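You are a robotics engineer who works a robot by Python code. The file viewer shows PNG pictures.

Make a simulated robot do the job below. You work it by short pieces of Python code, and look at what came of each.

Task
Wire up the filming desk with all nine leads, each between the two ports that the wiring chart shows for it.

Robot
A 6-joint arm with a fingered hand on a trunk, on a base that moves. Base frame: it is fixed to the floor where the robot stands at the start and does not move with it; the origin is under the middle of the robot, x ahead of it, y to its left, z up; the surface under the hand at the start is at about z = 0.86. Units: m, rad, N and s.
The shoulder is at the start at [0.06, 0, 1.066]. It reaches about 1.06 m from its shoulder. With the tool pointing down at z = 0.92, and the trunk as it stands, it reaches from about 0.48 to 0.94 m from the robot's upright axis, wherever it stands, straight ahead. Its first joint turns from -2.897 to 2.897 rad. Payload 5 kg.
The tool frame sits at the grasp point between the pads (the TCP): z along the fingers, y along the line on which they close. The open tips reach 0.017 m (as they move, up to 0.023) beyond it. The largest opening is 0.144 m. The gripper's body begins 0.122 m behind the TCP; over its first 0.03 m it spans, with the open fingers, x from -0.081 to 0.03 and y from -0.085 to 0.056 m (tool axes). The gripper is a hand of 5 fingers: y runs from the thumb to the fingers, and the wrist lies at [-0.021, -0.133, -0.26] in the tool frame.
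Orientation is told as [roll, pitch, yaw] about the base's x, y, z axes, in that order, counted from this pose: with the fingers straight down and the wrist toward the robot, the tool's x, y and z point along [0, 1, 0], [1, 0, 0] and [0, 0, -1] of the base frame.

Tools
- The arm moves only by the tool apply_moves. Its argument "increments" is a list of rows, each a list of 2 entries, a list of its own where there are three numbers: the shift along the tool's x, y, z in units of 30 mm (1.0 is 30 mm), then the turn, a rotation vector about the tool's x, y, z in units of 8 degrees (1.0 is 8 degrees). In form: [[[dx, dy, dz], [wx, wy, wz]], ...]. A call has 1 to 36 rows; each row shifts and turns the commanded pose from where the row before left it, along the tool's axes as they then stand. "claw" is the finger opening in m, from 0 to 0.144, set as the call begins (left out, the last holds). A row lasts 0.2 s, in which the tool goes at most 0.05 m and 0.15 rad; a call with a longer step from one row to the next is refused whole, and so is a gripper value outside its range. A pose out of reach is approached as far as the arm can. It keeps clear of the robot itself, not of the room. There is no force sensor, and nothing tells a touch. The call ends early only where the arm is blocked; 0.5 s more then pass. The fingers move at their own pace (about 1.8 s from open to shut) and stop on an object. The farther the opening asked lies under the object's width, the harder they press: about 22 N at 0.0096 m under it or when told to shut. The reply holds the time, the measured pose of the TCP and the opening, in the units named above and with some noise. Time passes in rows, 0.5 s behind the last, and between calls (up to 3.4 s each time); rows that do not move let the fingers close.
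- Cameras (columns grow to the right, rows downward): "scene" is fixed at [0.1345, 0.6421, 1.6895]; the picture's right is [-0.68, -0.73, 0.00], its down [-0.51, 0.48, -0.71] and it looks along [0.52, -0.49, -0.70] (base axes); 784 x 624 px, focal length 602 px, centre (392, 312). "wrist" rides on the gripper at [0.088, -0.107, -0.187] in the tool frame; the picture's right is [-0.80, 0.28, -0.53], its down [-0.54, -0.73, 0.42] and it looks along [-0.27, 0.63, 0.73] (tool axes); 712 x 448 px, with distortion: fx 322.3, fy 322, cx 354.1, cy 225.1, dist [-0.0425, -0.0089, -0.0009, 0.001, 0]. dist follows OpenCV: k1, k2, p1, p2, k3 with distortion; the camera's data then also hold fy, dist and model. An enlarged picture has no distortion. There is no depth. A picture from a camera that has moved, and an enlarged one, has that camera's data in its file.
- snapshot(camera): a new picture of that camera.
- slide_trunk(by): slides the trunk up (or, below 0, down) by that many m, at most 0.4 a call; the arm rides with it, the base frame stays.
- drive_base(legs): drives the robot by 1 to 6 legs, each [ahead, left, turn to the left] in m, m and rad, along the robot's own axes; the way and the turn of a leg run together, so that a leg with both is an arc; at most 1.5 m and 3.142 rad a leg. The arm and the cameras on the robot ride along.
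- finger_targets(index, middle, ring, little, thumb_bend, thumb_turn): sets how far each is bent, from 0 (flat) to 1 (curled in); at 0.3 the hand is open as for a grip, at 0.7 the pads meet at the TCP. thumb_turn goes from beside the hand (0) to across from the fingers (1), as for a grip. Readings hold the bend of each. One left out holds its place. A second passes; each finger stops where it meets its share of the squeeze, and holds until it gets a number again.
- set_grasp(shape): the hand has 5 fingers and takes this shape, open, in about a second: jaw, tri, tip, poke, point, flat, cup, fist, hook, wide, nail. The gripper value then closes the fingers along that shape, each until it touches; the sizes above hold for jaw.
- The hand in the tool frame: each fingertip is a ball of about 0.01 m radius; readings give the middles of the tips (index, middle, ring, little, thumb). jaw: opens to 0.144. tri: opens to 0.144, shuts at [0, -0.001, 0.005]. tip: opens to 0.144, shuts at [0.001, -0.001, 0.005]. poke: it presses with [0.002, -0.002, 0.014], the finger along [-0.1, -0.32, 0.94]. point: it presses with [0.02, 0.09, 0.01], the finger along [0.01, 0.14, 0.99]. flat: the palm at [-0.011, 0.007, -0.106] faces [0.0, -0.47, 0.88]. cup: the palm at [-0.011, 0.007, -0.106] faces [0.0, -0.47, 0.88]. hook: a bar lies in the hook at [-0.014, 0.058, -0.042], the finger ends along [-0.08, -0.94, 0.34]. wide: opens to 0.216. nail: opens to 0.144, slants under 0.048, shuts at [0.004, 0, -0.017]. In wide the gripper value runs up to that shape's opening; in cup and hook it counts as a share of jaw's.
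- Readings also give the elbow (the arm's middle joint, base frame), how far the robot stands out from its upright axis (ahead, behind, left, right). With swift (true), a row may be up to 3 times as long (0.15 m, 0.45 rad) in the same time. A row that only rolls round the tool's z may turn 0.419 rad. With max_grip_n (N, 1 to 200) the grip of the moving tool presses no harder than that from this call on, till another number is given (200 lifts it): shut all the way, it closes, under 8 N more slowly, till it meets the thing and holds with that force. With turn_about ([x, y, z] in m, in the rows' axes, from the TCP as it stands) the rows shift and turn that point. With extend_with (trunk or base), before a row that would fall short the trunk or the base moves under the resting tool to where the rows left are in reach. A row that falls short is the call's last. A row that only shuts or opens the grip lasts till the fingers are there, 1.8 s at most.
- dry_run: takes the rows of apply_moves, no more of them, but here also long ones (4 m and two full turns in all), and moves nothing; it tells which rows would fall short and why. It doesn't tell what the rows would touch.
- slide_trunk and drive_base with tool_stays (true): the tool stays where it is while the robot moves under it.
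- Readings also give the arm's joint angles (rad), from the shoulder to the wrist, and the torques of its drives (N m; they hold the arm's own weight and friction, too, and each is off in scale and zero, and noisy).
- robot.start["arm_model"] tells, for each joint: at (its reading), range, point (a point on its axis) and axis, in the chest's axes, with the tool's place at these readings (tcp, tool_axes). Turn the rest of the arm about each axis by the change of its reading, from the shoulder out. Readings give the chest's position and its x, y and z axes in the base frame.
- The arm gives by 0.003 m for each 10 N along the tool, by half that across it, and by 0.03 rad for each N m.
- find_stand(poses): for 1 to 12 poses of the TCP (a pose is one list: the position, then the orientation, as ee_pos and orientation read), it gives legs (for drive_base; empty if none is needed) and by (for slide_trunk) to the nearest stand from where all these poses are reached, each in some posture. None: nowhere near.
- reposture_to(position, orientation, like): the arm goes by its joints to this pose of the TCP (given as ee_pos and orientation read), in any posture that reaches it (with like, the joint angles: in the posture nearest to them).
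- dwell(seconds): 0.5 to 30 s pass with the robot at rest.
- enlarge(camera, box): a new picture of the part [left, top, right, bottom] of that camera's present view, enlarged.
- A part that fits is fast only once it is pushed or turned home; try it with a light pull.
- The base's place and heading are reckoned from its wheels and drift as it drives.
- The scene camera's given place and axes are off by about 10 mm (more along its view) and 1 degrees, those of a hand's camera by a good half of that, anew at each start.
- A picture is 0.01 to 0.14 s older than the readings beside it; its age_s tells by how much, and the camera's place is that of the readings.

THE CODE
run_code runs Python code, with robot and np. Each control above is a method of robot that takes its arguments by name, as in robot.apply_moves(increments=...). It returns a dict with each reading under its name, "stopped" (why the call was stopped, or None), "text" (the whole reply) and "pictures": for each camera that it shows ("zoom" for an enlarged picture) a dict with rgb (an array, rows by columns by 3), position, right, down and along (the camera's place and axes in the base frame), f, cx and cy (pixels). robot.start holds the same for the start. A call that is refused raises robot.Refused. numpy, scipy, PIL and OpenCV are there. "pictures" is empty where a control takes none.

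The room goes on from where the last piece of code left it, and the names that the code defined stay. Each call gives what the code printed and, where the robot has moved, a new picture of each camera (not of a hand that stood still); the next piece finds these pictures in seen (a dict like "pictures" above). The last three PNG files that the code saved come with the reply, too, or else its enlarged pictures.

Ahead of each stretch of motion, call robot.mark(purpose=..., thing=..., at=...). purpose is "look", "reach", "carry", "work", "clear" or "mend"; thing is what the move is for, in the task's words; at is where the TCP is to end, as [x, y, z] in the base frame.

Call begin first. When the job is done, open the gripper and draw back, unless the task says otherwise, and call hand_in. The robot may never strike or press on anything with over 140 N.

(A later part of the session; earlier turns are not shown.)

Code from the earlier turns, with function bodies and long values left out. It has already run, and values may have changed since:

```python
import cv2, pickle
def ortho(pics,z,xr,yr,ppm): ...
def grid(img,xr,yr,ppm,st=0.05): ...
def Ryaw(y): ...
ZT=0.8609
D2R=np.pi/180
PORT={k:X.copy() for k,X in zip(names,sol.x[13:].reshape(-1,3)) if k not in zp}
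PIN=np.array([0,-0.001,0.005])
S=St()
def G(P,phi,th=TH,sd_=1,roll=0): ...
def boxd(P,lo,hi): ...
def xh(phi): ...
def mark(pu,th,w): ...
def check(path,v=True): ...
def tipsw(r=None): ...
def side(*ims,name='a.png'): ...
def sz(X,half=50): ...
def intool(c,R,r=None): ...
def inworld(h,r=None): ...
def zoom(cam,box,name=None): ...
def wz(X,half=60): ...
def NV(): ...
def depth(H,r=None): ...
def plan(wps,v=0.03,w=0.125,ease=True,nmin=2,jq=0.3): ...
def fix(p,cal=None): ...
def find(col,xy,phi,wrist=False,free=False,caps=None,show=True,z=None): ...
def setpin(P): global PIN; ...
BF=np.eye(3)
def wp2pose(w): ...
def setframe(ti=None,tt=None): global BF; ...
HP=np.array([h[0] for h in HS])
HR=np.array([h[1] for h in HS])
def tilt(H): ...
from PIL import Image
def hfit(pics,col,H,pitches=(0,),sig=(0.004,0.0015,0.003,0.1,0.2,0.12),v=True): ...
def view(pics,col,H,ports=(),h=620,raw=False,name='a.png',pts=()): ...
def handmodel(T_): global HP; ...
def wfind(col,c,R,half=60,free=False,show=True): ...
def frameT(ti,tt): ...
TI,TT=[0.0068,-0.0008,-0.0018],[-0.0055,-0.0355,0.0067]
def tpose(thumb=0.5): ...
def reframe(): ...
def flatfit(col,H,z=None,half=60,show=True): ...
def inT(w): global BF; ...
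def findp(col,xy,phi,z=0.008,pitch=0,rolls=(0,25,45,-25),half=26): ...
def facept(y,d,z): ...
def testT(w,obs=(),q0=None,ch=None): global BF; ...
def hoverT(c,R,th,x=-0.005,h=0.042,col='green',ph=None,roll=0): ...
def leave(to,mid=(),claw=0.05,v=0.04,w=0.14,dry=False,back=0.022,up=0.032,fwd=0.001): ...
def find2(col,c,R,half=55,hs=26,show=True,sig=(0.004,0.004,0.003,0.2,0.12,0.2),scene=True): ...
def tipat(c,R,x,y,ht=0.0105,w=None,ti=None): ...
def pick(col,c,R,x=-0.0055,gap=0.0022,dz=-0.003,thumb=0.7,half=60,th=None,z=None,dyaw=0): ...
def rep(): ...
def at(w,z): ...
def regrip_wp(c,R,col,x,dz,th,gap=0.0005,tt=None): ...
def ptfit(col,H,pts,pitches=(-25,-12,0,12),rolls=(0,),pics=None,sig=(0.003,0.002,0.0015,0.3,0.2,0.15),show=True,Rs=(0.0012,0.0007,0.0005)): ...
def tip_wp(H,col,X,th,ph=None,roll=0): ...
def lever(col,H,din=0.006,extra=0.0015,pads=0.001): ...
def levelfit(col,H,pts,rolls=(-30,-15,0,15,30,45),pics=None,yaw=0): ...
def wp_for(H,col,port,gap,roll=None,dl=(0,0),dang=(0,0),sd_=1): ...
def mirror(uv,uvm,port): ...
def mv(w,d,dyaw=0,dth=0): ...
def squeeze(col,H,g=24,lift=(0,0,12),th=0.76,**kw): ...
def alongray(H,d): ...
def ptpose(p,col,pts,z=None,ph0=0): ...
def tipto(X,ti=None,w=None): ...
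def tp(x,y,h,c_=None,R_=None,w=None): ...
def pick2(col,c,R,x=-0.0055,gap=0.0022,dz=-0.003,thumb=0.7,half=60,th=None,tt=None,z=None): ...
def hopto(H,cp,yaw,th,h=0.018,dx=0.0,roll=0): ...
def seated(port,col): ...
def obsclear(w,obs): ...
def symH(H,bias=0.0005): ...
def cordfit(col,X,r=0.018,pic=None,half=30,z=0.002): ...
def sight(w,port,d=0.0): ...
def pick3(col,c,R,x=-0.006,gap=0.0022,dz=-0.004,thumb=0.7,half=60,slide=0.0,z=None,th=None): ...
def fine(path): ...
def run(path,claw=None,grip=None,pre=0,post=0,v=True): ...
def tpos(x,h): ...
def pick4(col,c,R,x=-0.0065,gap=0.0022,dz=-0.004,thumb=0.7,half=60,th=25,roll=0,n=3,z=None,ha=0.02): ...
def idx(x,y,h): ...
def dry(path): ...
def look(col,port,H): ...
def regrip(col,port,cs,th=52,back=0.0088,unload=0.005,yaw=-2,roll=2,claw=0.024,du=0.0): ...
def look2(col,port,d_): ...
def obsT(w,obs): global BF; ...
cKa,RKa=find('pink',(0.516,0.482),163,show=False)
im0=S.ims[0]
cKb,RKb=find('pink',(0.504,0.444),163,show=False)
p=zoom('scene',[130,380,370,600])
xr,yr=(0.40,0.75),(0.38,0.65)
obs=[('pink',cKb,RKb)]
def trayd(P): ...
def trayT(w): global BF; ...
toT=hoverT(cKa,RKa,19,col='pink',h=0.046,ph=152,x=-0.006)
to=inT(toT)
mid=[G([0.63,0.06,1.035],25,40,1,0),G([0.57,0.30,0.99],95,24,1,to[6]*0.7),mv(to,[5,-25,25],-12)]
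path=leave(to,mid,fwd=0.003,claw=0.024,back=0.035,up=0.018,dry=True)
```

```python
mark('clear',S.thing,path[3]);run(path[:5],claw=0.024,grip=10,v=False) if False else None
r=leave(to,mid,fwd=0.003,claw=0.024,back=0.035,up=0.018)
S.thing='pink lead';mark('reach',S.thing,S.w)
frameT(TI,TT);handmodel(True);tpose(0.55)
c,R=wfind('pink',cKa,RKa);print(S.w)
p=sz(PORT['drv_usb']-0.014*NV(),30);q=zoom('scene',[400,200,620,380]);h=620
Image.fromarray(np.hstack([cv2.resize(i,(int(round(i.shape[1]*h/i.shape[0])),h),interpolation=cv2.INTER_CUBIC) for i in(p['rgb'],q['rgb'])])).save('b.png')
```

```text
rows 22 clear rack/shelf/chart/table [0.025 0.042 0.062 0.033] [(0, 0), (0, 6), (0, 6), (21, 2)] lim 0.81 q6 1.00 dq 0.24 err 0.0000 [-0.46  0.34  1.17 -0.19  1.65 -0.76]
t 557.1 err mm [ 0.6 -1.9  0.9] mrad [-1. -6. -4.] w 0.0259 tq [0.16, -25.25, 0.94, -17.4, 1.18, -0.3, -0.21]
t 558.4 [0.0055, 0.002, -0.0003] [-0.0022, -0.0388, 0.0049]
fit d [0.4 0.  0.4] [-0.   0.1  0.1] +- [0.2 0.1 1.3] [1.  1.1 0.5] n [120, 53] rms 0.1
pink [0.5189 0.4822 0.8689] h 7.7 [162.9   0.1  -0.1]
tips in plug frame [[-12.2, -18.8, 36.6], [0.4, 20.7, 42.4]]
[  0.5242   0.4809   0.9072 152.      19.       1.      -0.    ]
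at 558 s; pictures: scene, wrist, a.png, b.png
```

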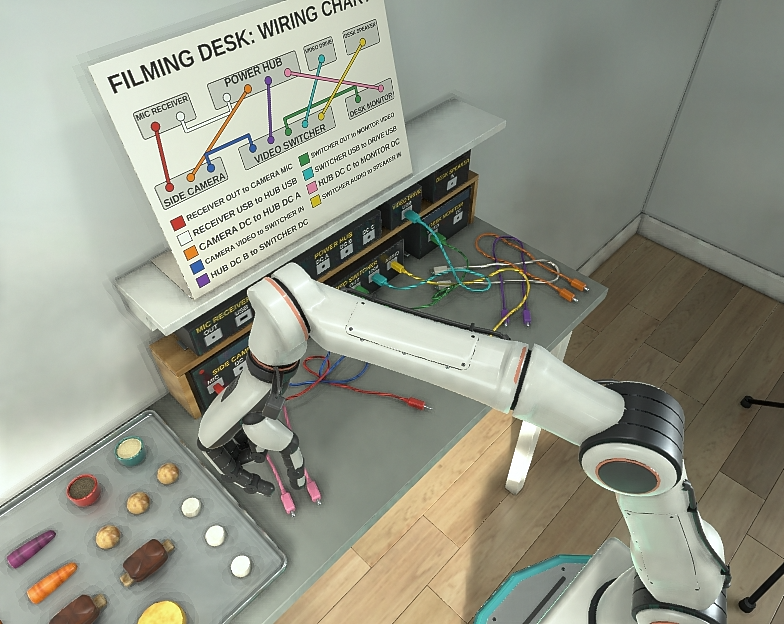

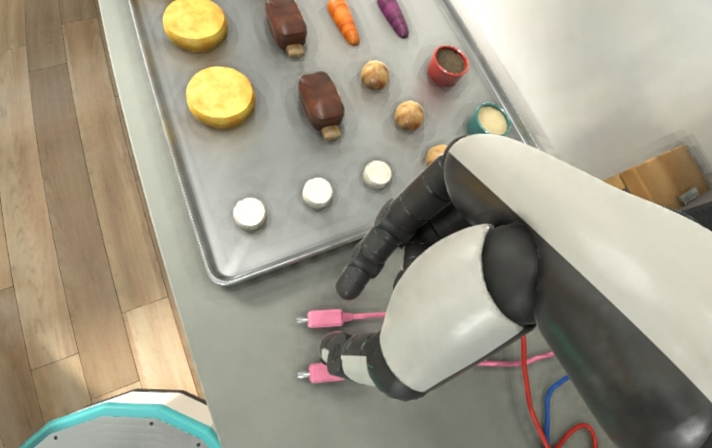

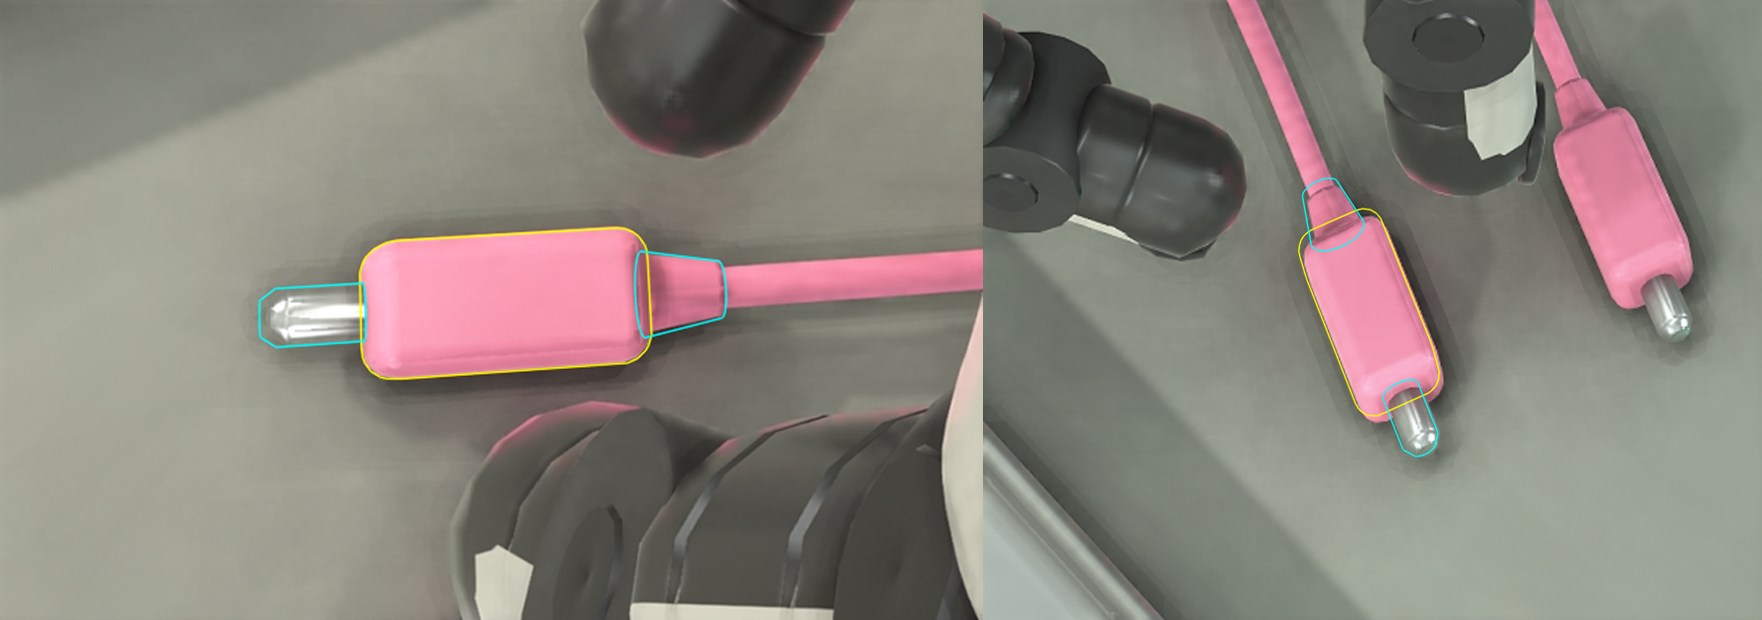

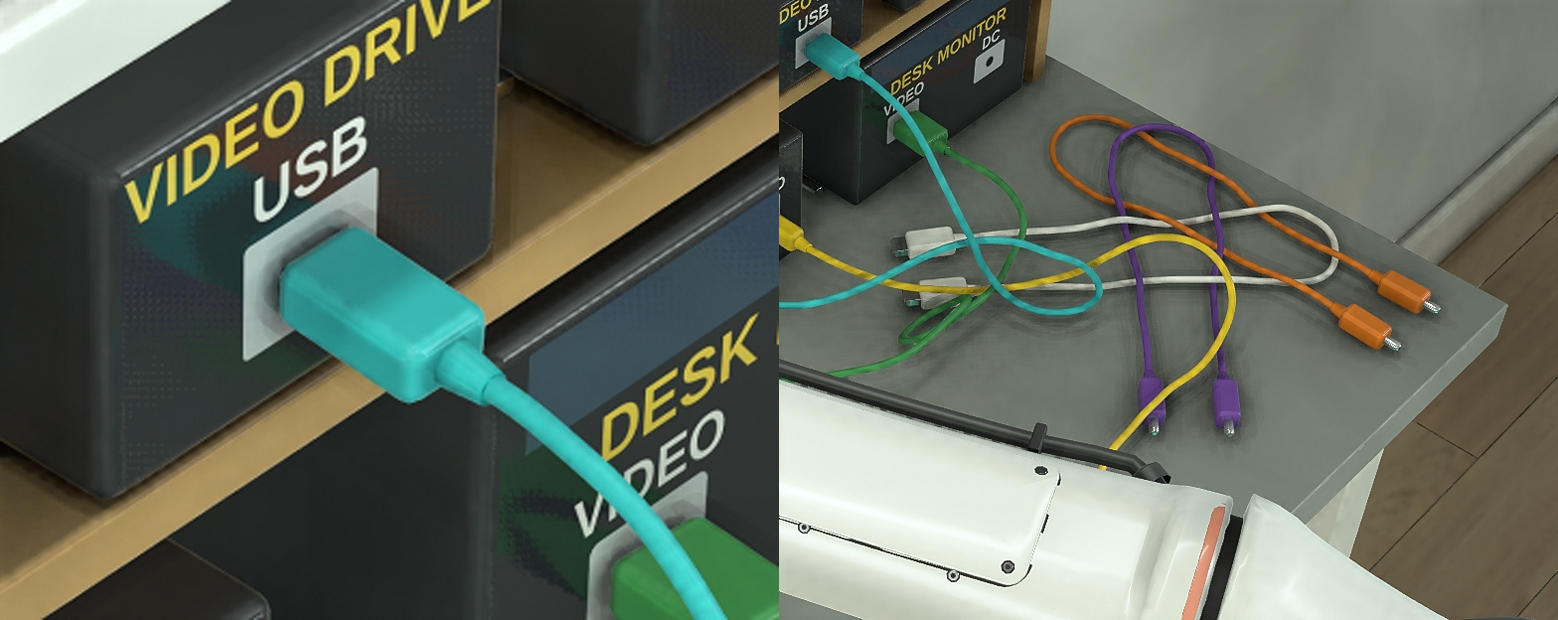

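```python
pw=zoom('wrist',[200,180,400,306]);ps=zoom('scene',[190,440,330,600]);xr,yr=(0.43,0.60),(0.50,0.60)
ims=[np.array(grid(ortho([p],ZT+0.015,xr,yr,4000),xr,yr,4000)) for p in(pw,ps)]
Image.fromarray(np.hstack(ims)).save('a.png');print(fix(pw)['position'],fix(ps)['position'])
```

```text
[0.4833 0.4886 1.1345] [0.1185 0.645  1.691 ]
at 558 s; pictures: a.png
```

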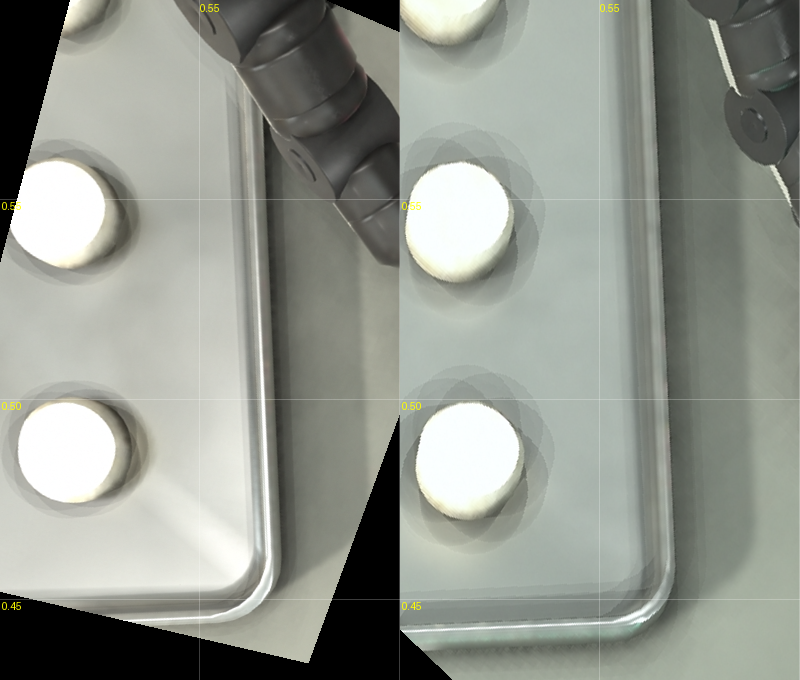

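```python
c[2]=ZT+0.0066
H=pick('pink',c,R,x=-0.008,dz=-0.004,dyaw=-4,th=20)
```

```text
rows 8 clear rack/shelf/chart/table [0.082 0.069 0.078 0.004] [(3, 15), (7, 36), (7, 37), (7, 2)] lim 1.12 q6 1.62 dq 0.04 err 0.0000 [-0.46  0.39  1.21 -0.13  1.62 -0.89]
t 560.5 err mm [-0.6  1.7  3.1] mrad [ 4. -2. -1.] w 0.0218 tq [-0.04, -24.27, 0.66, -16.66, 0.87, 0.07, -0.2]
[-1.3 -1.4 -1. ] [11.8 12.4] [0.0073, -0.0047, -0.0034]
561.9 [0.0072, -0.0034, -0.0024] [-0.0035, -0.0324, 0.007] [0.74, 1.0, 1.0, 1.0, 0.7, 1.0] [ 3.   2.1 -8.4] [12.2 10.2] dist 32.3
fit d [ 0.   0.1 -0.1] [ 0.1  0.1 -1.1] +- [0.2 0.2 1.1] [1.3 1.6 0.9] n [58, 56] rms 0.1
pink [0.5189 0.4869 0.8679] h 6.7 [166.4   0.2   0.9]
tips in plug frame (mm) [[-6.1, -14.6, 5.8], [-1.3, 17.2, 3.2]]
tilt 20.2
at 562 s; pictures: scene, wrist, a.png
```

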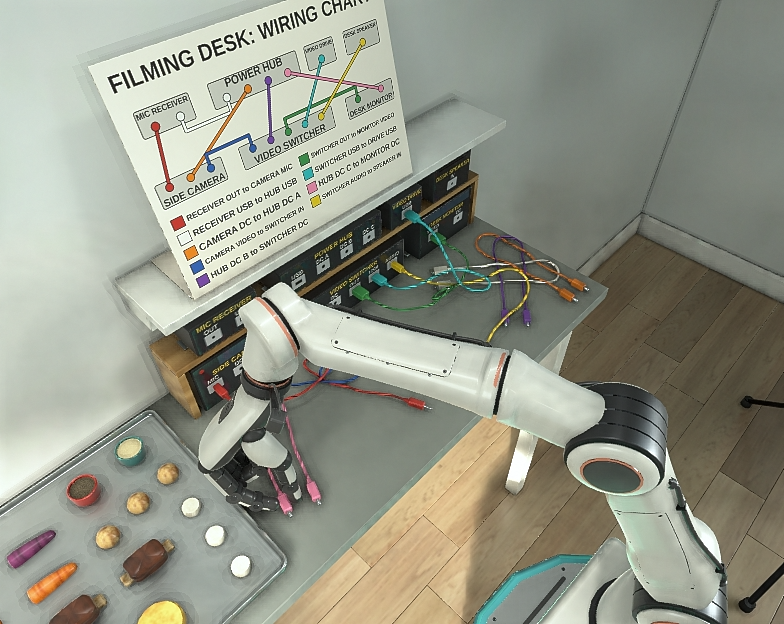

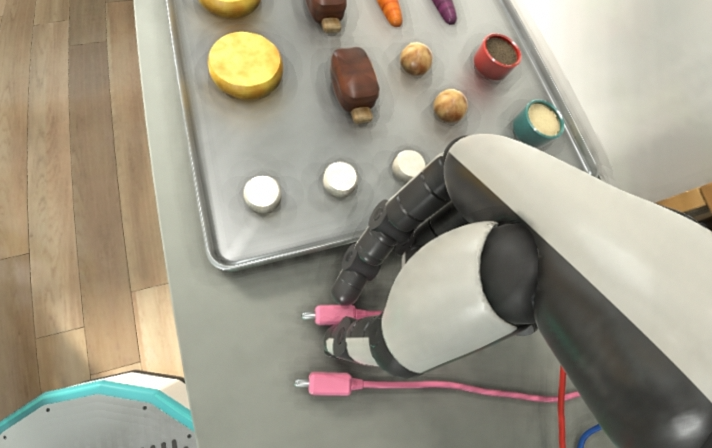

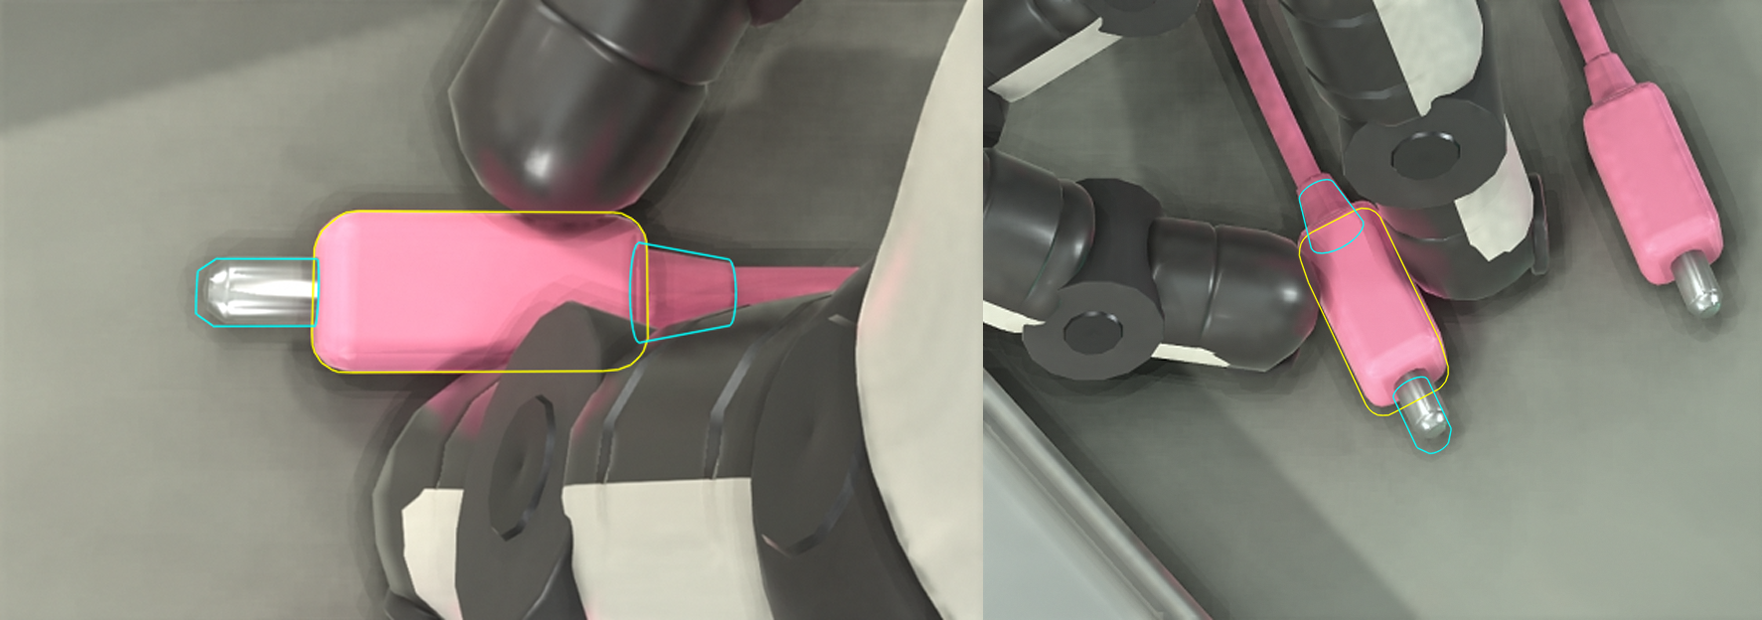

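```python
w=S.w.copy();w[6]+=4.5;w[4]-=2;w[2]+=0.0002
p,R=wp2pose(w);P=p+HP@R.T;d=boxd(P,np.array([0.44,0.534,0]),np.array([0.80,1.0,ZT+0.015]))-HR;print(d.min(),d.argmin());check([w])
r=run([(S.w+w)/2,w,w]);rep()
H=flatfit('pink',H)
```

```text
-0.00530663030393657 9
rows 1 clear rack/shelf/chart/table [0.082 0.07  0.079 0.001] [(0, 15), (0, 36), (0, 37), (0, 2)] lim 1.11 q6 1.69 dq 0.11 err 0.0000 [-0.5   0.42  1.14 -0.24  1.69 -0.86]
t 563.4 err mm [-0.5  1.2  3.6] mrad [-5. -4. -8.] w 0.0162 tq [0.44, -22.82, 0.75, -15.25, 0.05, -0.93, -0.54]
563.4 [0.0076, -0.003, -0.0029] [-0.0051, -0.0296, 0.0067] [0.74, 1.0, 1.0, 1.0, 0.7, 1.0] F [ 1.4 -2.3 -4.9] h [10.  9.] dist 31.0 0.0162
fit d [ 0.  -0.1  0.1] [-0.1  0.1  0.1] +- [0.2 0.2 1.1] [1.2 1.6 0.8] n [63, 55] rms 0.08
pink [0.5215 0.4876 0.8681] h 6.8 [166.4   0.1  -0.8]
tips in plug frame (mm) [[-5.6, -15.1, 3.0], [-3.4, 15.8, 2.4]]
tilt 18.4
at 563 s; pictures: scene, wrist, a.png
```

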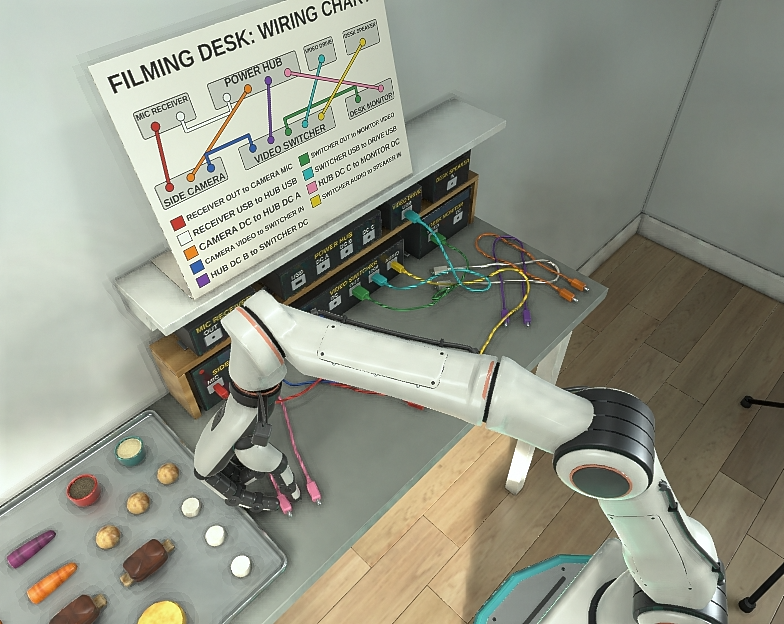

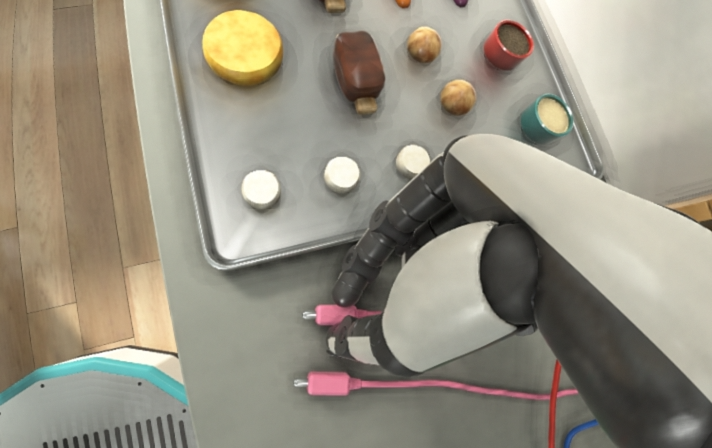

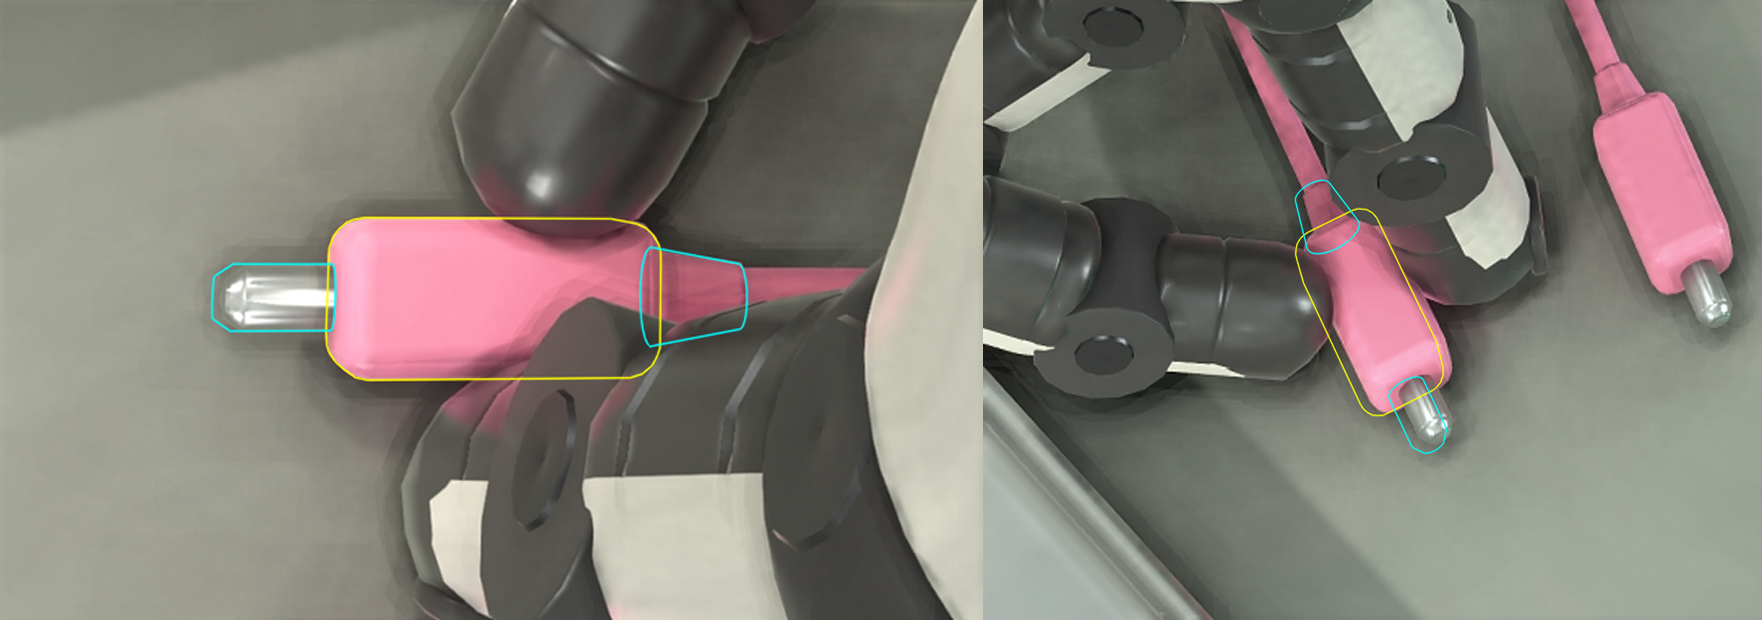

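```python
ps2=zoom('scene',[190,440,330,600]);xr,yr=(0.43,0.60),(0.50,0.60)
Image.fromarray(np.hstack([np.array(grid(ortho([p],ZT+0.015,xr,yr,4000),xr,yr,4000)) for p in(ps,ps2)])).save('a.png')
reframe();print(S.w,tilt(H))
wc=hopto(H,cKb,142,40,h=0.0197,dx=0.0);print(wc)
w1=mv(S.w,[0,0,8]);w2=mv(S.w,[-1,-4,22]);w2[6]*=0.5;w3=mv(wc,[0,3,19],2,-5);w4=mv(wc,[0,0,12])
path=[w1]+plan([w2,w3,w4],v=0.02,w=0.1)[1:];check(path+[wc]);print(np.array(path).round(3))
```

```text
[  0.5264   0.4848   0.8672 162.7493  19.6891   1.      -2.136 ] 19.336334924853205
[  0.5064   0.444    0.8809 137.7493  40.       1.       0.    ]
rows 10 clear rack/shelf/chart/table [ 0.082  0.042  0.051 -0.001] [(0, 15), (9, 36), (9, 36), (9, 11)] lim 1.03 q6 1.71 dq 0.08 err 0.0000 [-0.3   0.35  1.3  -0.05  1.77 -0.63]
[[  0.526   0.485   0.875 162.749  19.689   1.     -2.136]
 [  0.523   0.477   0.892 161.561  20.25    1.     -0.782]
 [  0.519   0.469   0.896 156.722  22.693   1.     -0.442]
 [  0.514   0.462   0.898 151.982  25.324   1.     -0.253]
 [  0.511   0.457   0.899 147.388  28.193   1.     -0.122]
 [  0.508   0.451   0.9   143.056  31.435   1.     -0.034]
 [  0.506   0.447   0.9   139.477  35.456   1.      0.   ]
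 [  0.506   0.445   0.895 138.15   38.708   1.      0.   ]
 [  0.506   0.444   0.893 137.749  40.      1.      0.   ]]
at 563 s; pictures: a.png
```

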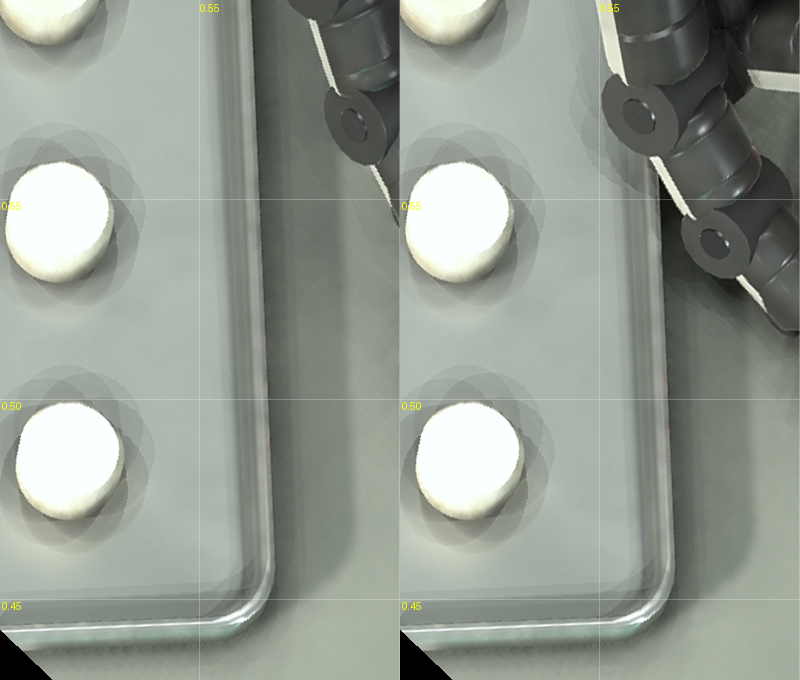

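```python
wc=hopto(H,cKb,142,39,h=0.0197,roll=-2)
w3=mv(wc,[0,3,19],2,-5);w4=mv(wc,[0,0,11])
path=[w1]+plan([w2,w3,w4],v=0.02,w=0.1)[1:];check(path+[wc])
mark('work',S.thing,wc);S.h0=S.last;run(path);rep()
c,R=inworld(H);pics=[wz(c,60),sz(c,36)]
H=hfit(pics,'pink',H,pitches=(-12,0,12),sig=(0.002,0.002,0.002,0.3,0.08,0.12));view(pics,'pink',H)
print(((tipsw()[[0,4]]-cKb)@RKb*1000).round(1))
```

```text
rows 10 clear rack/shelf/chart/table [0.082 0.051 0.059 0.002] [(0, 15), (9, 36), (9, 36), (9, 11)] lim 1.04 q6 1.71 dq 0.07 err 0.0000 [-0.3   0.32  1.34 -0.02  1.72 -0.63]
t 565.7 err mm [-0.5  1.   1. ] mrad [-1. -7. -4.] w 0.0158 tq [0.2, -24.27, 1.15, -17.71, 1.81, 0.53, -0.34]
565.7 [0.0077, -0.0023, -0.0008] [-0.0079, -0.0275, 0.0072] [0.74, 1.0, 1.0, 1.0, 0.7, 1.0] F [-2.   2.1  6.6] h [30.4 28.4] dist 30.7 0.0158
starts [(0.45, [156.9, 4.8, -12.4]), (0.47, [157.0, 4.2, -10.3]), (0.44, [156.6, 4.0, -16.2])]
plug [0.506  0.4452 0.8847] [157.    4.2 -10.3] tilt in hand 42.3
tips in plug frame (mm) [[-4.5, -15.9, 3.8], [2.5, 13.8, 7.6]]
[[ -4.8 -15.4  23.8]
 [  5.2  13.5  21.8]]
at 566 s; pictures: scene, wrist, a.png
```

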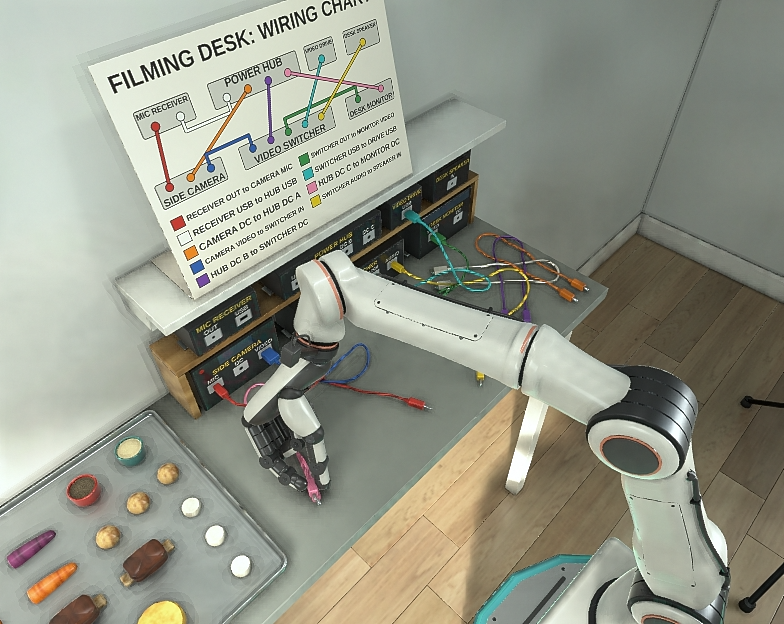

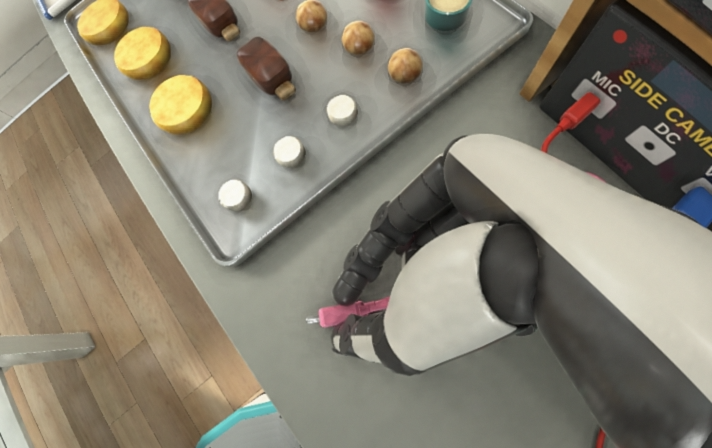

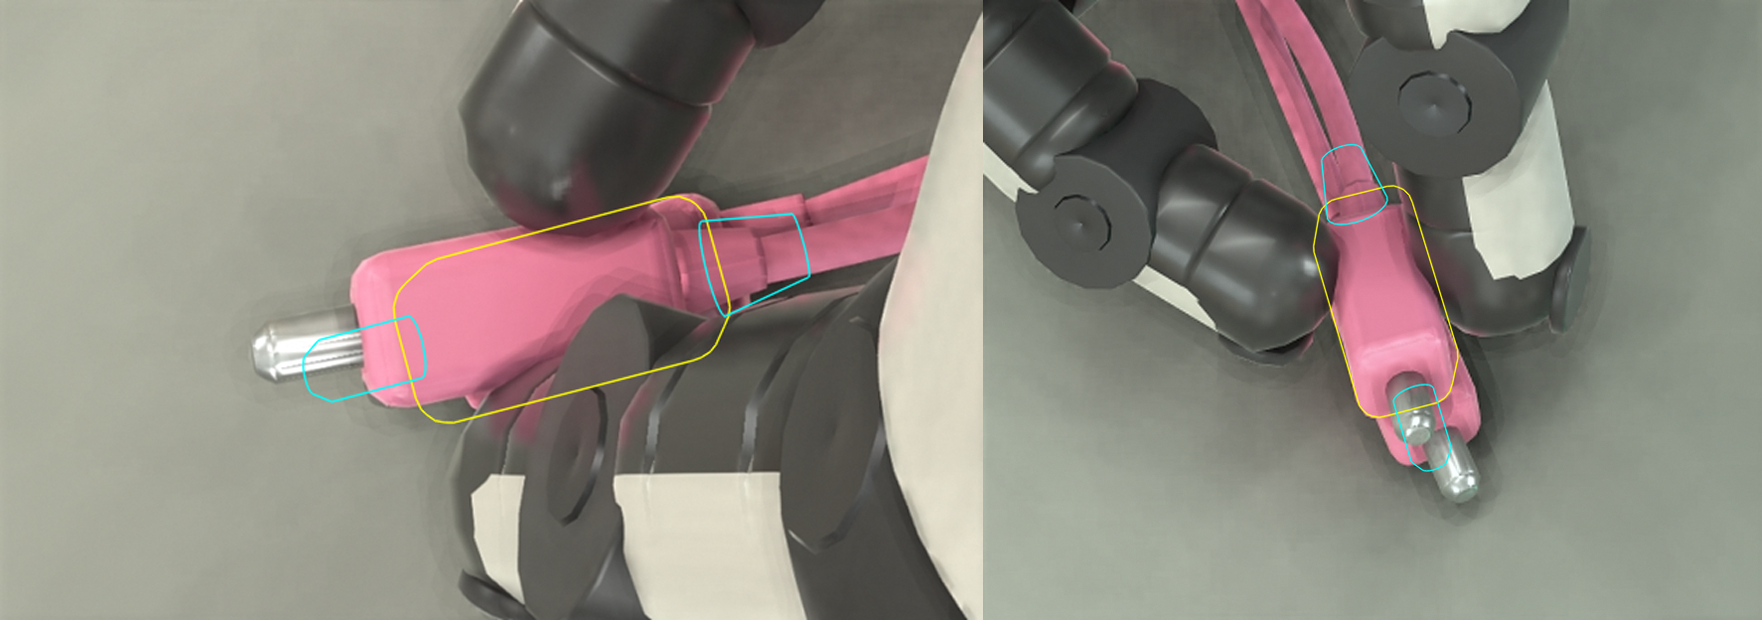

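```python
w=mv(S.w,[0.3,0.8,-10.5])
S.h0=S.last;r=run([S.w+(w-S.w)*f for f in(0.35,0.7,0.9,1)]);rep()
pn=tipsw()[[0,4]].mean(0);c=pn+0.004*xh(150);c[2]=ZT+0.0198;R=Ryaw(150*D2R);H=intool(c,R)
pics=[wz(c,60),sz(c,36)];view(pics,'pink',H)
```

```text
t 566.7 err mm [-1.7  1.9  2.1] mrad [-2. -2. -3.] w 0.0145 tq [-0.02, -23.47, 0.98, -16.38, 1.58, 0.3, -0.35]
566.7 [0.007, -0.003, -0.0022] [-0.0085, -0.0268, 0.0062] [0.74, 1.0, 1.0, 1.0, 0.7, 1.0] F [-0.2  0.6 -2.5] h [22.  19.2] dist 29.6 0.0145
at 567 s; pictures: scene, wrist, a.png
```

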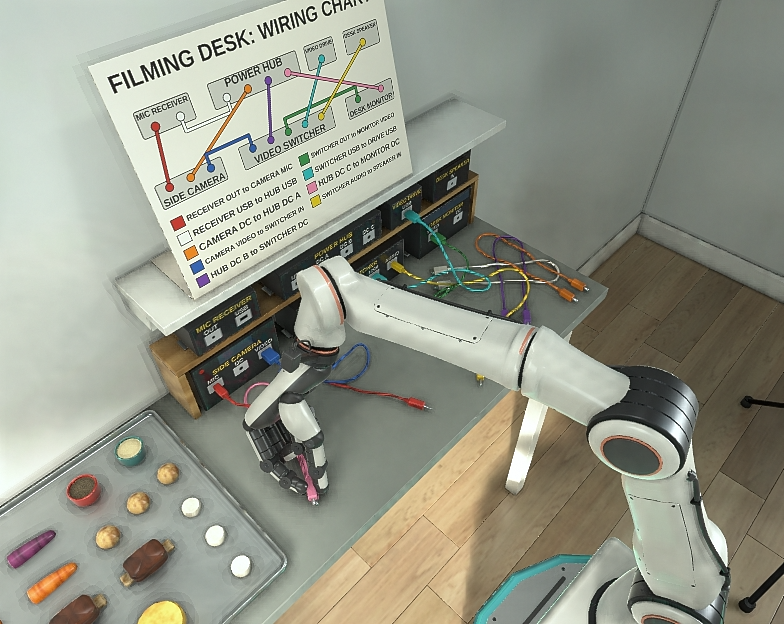

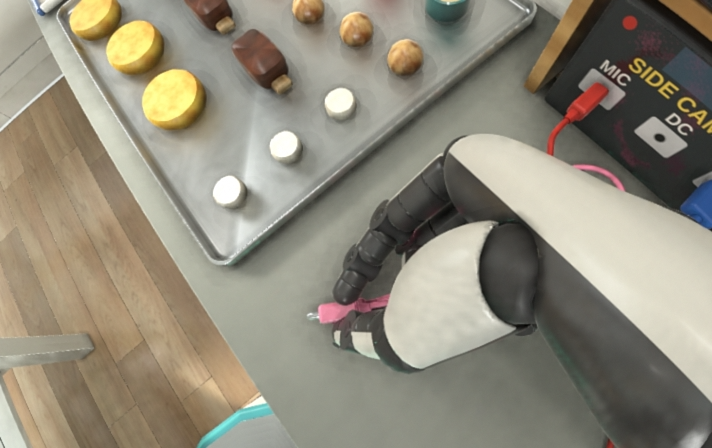

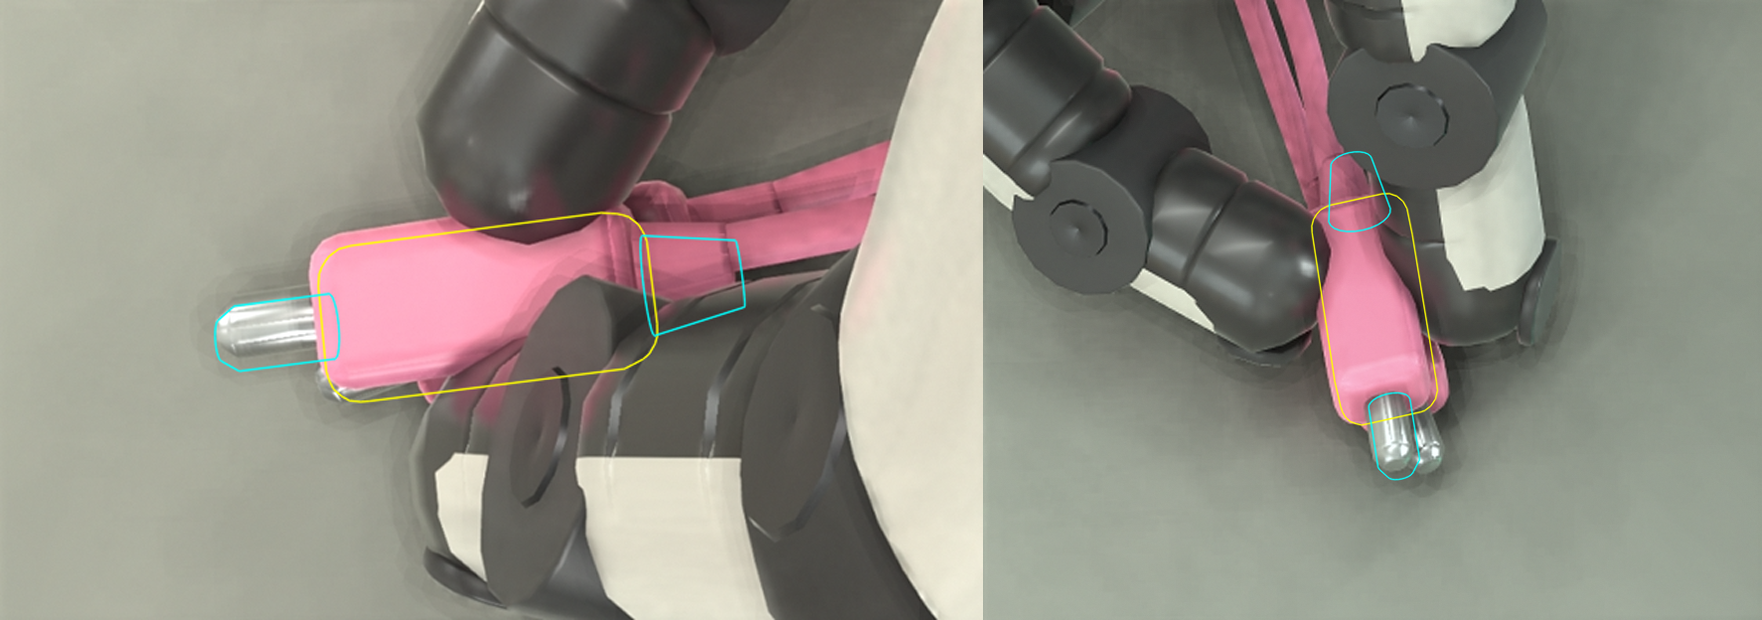

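```python
w=mv(S.w,[0,0,-1.3]);w[6]+=1.5
r=run([w]);rep();H=intool(c,R);depth(H)
mark('carry',S.thing,mv(S.w,[0,-6,22]))
H=squeeze('pink',H,lift=(0,-6,22),n=2)
```

```text
t 567.9 err mm [0.3 0.5 1.6] mrad [ 0. -4. -7.] w 0.0121 tq [-0.22, -23.77, 0.44, -17.02, 1.34, 0.44, -0.31]
567.9 [0.0069, -0.0019, -0.0023] [-0.0067, -0.0224, 0.006] [0.74, 1.0, 1.0, 1.0, 0.7, 1.0] F [-0.7 -0.6 -1.7] h [19.3 16.6] dist 26.0 0.0121
tips in plug frame (mm) [[-8.4, -15.3, -0.5], [-5.1, 10.3, -3.2]]
t 568.9 err mm [-1.7  0.4  0.6] mrad [-0. -5. -7.] w 0.0122 tq [-0.47, -24.36, 0.71, -17.08, 1.66, 0.74, -0.27]
568.9 [0.0085, -0.0035, -0.0024] [-0.0067, -0.0224, 0.006] [0.74, 1.0, 1.0, 1.0, 0.7, 1.0] F [-1.5 -0.1 -0.8] h [41.9 37.6] dist 25.7 0.0122
569.9 [0.011, 0.0066, 0.0009] [-0.0057, -0.0107, 0.0021] [0.72, 1.0, 1.0, 1.0, 0.69, 1.0] F [-0.8  0.5 -0.9] h [35.6 35.1] dist 24.1 0.0089
starts [(0.63, [168.7, 4.7, 7.3]), (0.62, [168.0, 7.3, 10.3])]
plug [0.5118 0.4488 0.899 ] [168.7   4.7   7.3] tilt in hand 43.8
tips in plug frame (mm) [[-4.5, -12.0, -1.1], [-1.3, 11.7, -4.3]]
at 570 s; pictures: scene, wrist, a.png
```

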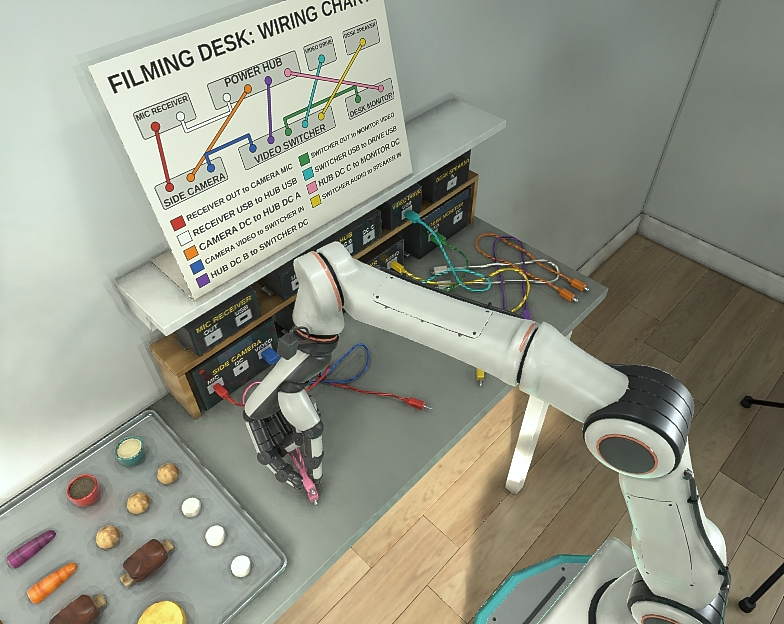

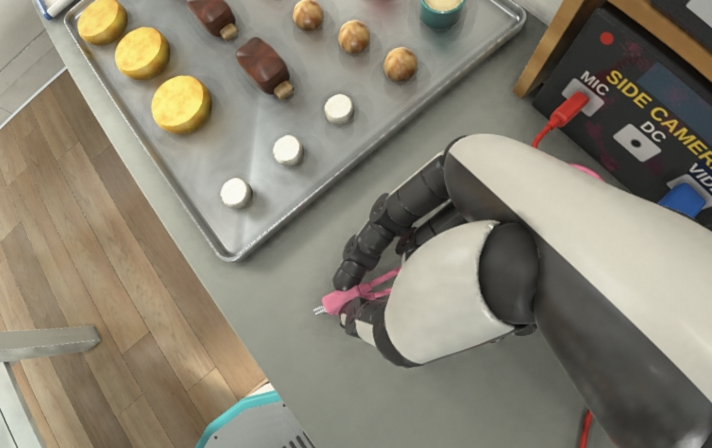

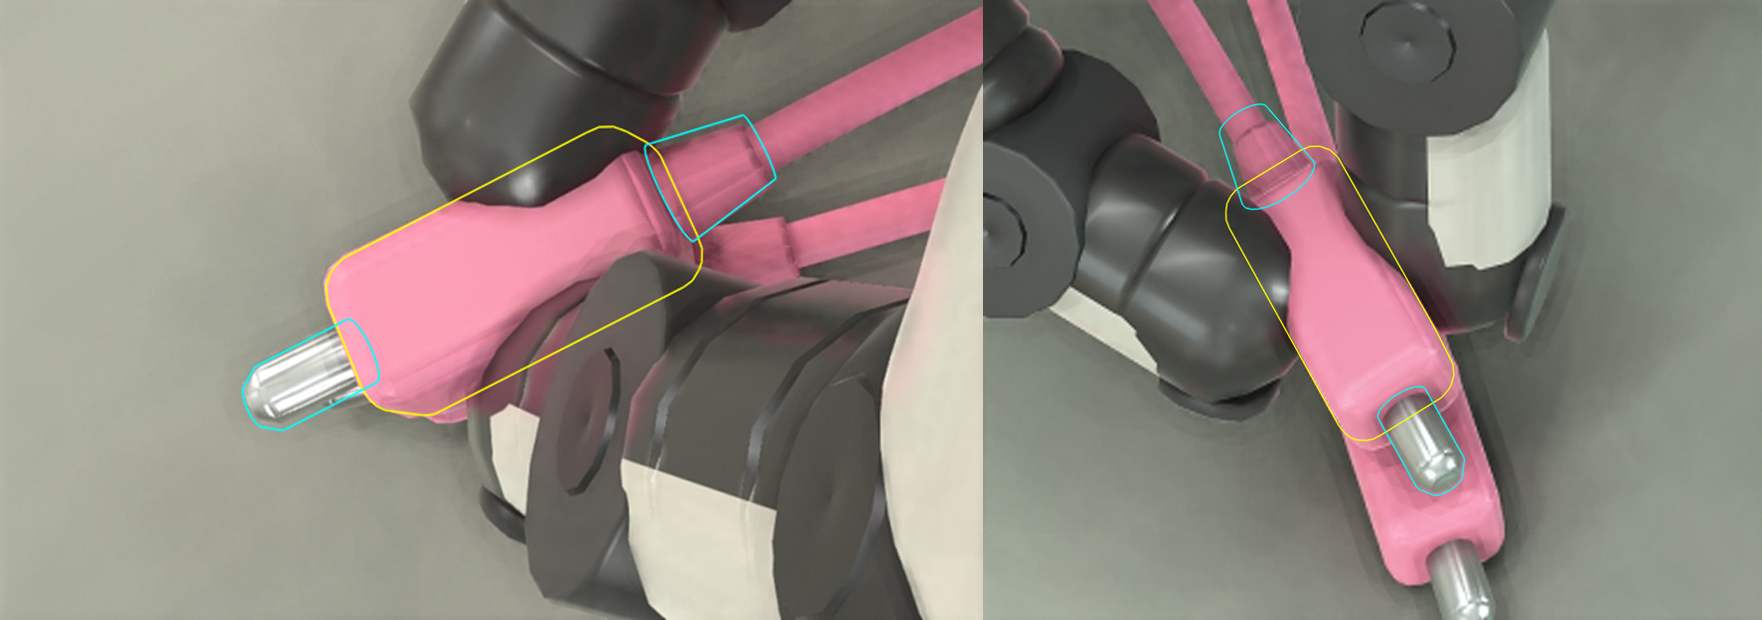

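```python
H=ptfit('pink',H,[((-22,0,0),(758,146)),((23.5,0,0),(256,405)),((23.5,0,0),(1443,470)),((-22,0,0),(1248,133))],pitches=(-8,0,8),rolls=(0,),sig=(0.003,0.002,0.002,0.4,0.2,0.2))
reframe();print(S.w,tilt(H),S.hroll)
for port in('hub_c','mon_dc'):
  for ro in(0,15,30,45):
    w=wp_for(H,'pink',port,-0.009,roll=ro);print(port,w.round(3),sight(w,port));check([w])
```

```text
[(0.54, np.float64(37.2), 2.3), (0.54, np.float64(37.3), 2.3), (0.54, np.float64(37.3), 2.3)]
plug [0.5119 0.4488 0.8987] [168.8  -0.9   8.8] tilt 37.3
tips in plug frame (mm) [[-4.8, -11.9, -0.0], [-1.5, 11.6, -4.1]]
[  0.5165   0.4474   0.8962 161.3632  42.1117   1.      -0.9131] 40.744007482074245 0
hub_c [ 0.738  0.103  1.006 -5.297 40.744  1.     0.   ] (-0.028, array([-0.039,  0.01 ,  0.229]))
rows 1 clear rack/shelf/chart/table [ 0.003 -0.008  0.003  0.133] [(0, 5), (0, 7), (0, 7), (0, 11)] lim 0.73 q6 2.13 dq 2.48 err 0.0000 [-0.11  0.47  0.79 -1.18  2.13  1.84]
hub_c [ 0.738  0.104  1.006 -5.57  38.664  1.    15.   ] (-0.028, array([-0.039, -0.05 ,  0.223]))
rows 1 clear rack/shelf/chart/table [ 0.003 -0.009  0.002  0.13 ] [(0, 5), (0, 6), (0, 7), (0, 9)] lim 0.63 q6 2.24 dq 2.36 err 0.0000 [ 0.01  0.51  0.66 -0.97  2.24  1.73]
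hub_c [ 0.738  0.104  1.006 -6.499 36.258  1.    30.   ] (-0.026, array([-0.039, -0.107,  0.203]))
rows 1 clear rack/shelf/chart/table [ 0.003 -0.01   0.002  0.126] [(0, 5), (0, 6), (0, 7), (0, 9)] lim 0.51 q6 2.36 dq 2.28 err 0.0000 [ 0.13  0.57  0.57 -0.76  2.36  1.64]
hub_c [ 0.738  0.105  1.007 -8.525 32.959  1.    45.   ] (-0.023, array([-0.039, -0.156,  0.167]))
rows 1 clear rack/shelf/chart/table [ 0.003 -0.008  0.006  0.123] [(0, 5), (0, 7), (0, 7), (0, 9)] lim 0.43 q6 2.44 dq 2.23 err 0.0000 [ 0.25  0.62  0.54 -0.53  2.44  1.6 ]
mon_dc [ 0.749 -0.154  0.905 -5.297 40.744  1.     0.   ] (-0.011, array([-0.039,  0.01 ,  0.229]))
rows 1 clear rack/shelf/chart/table [0.003 0.019 0.027 0.033] [(0, 5), (0, 67), (0, 66), (0, 11)] lim 0.96 q6 1.59 dq 2.43 err 0.0000 [ 0.32  0.5   0.99 -0.82  1.59  1.8 ]
mon_dc [ 0.749 -0.154  0.905 -5.57  38.664  1.    15.   ] (-0.011, array([-0.039, -0.05 ,  0.223]))
rows 1 clear rack/shelf/chart/table [0.003 0.016 0.061 0.029] [(0, 5), (0, 18), (0, 62), (0, 9)] lim 0.67 q6 1.89 dq 2.19 err 0.0000 [ 0.42  0.65  0.71 -0.69  1.89  1.55]
mon_dc [ 0.749 -0.153  0.906 -6.499 36.258  1.    30.   ] (-0.007, array([-0.039, -0.107,  0.203]))
rows 1 clear rack/shelf/chart/table [0.003 0.022 0.119 0.026] [(0, 5), (0, 18), (0, 60), (0, 9)] lim 0.32 q6 2.28 dq 1.97 err 0.0104 [ 0.52  0.87  0.35 -0.64  2.28  1.33]
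mon_dc [ 0.749 -0.153  0.906 -8.525 32.959  1.    45.   ] (0.001, array([-0.039, -0.156,  0.167]))
rows 1 clear rack/shelf/chart/table [0.003 0.026 0.174 0.022] [(0, 5), (0, 19), (0, 17), (0, 9)] lim -0.01 q6 2.65 dq 1.83 err 0.0345 [ 0.6   1.08  0.02 -0.61  2.65  1.2 ]
at 570 s; pictures: a.png
```

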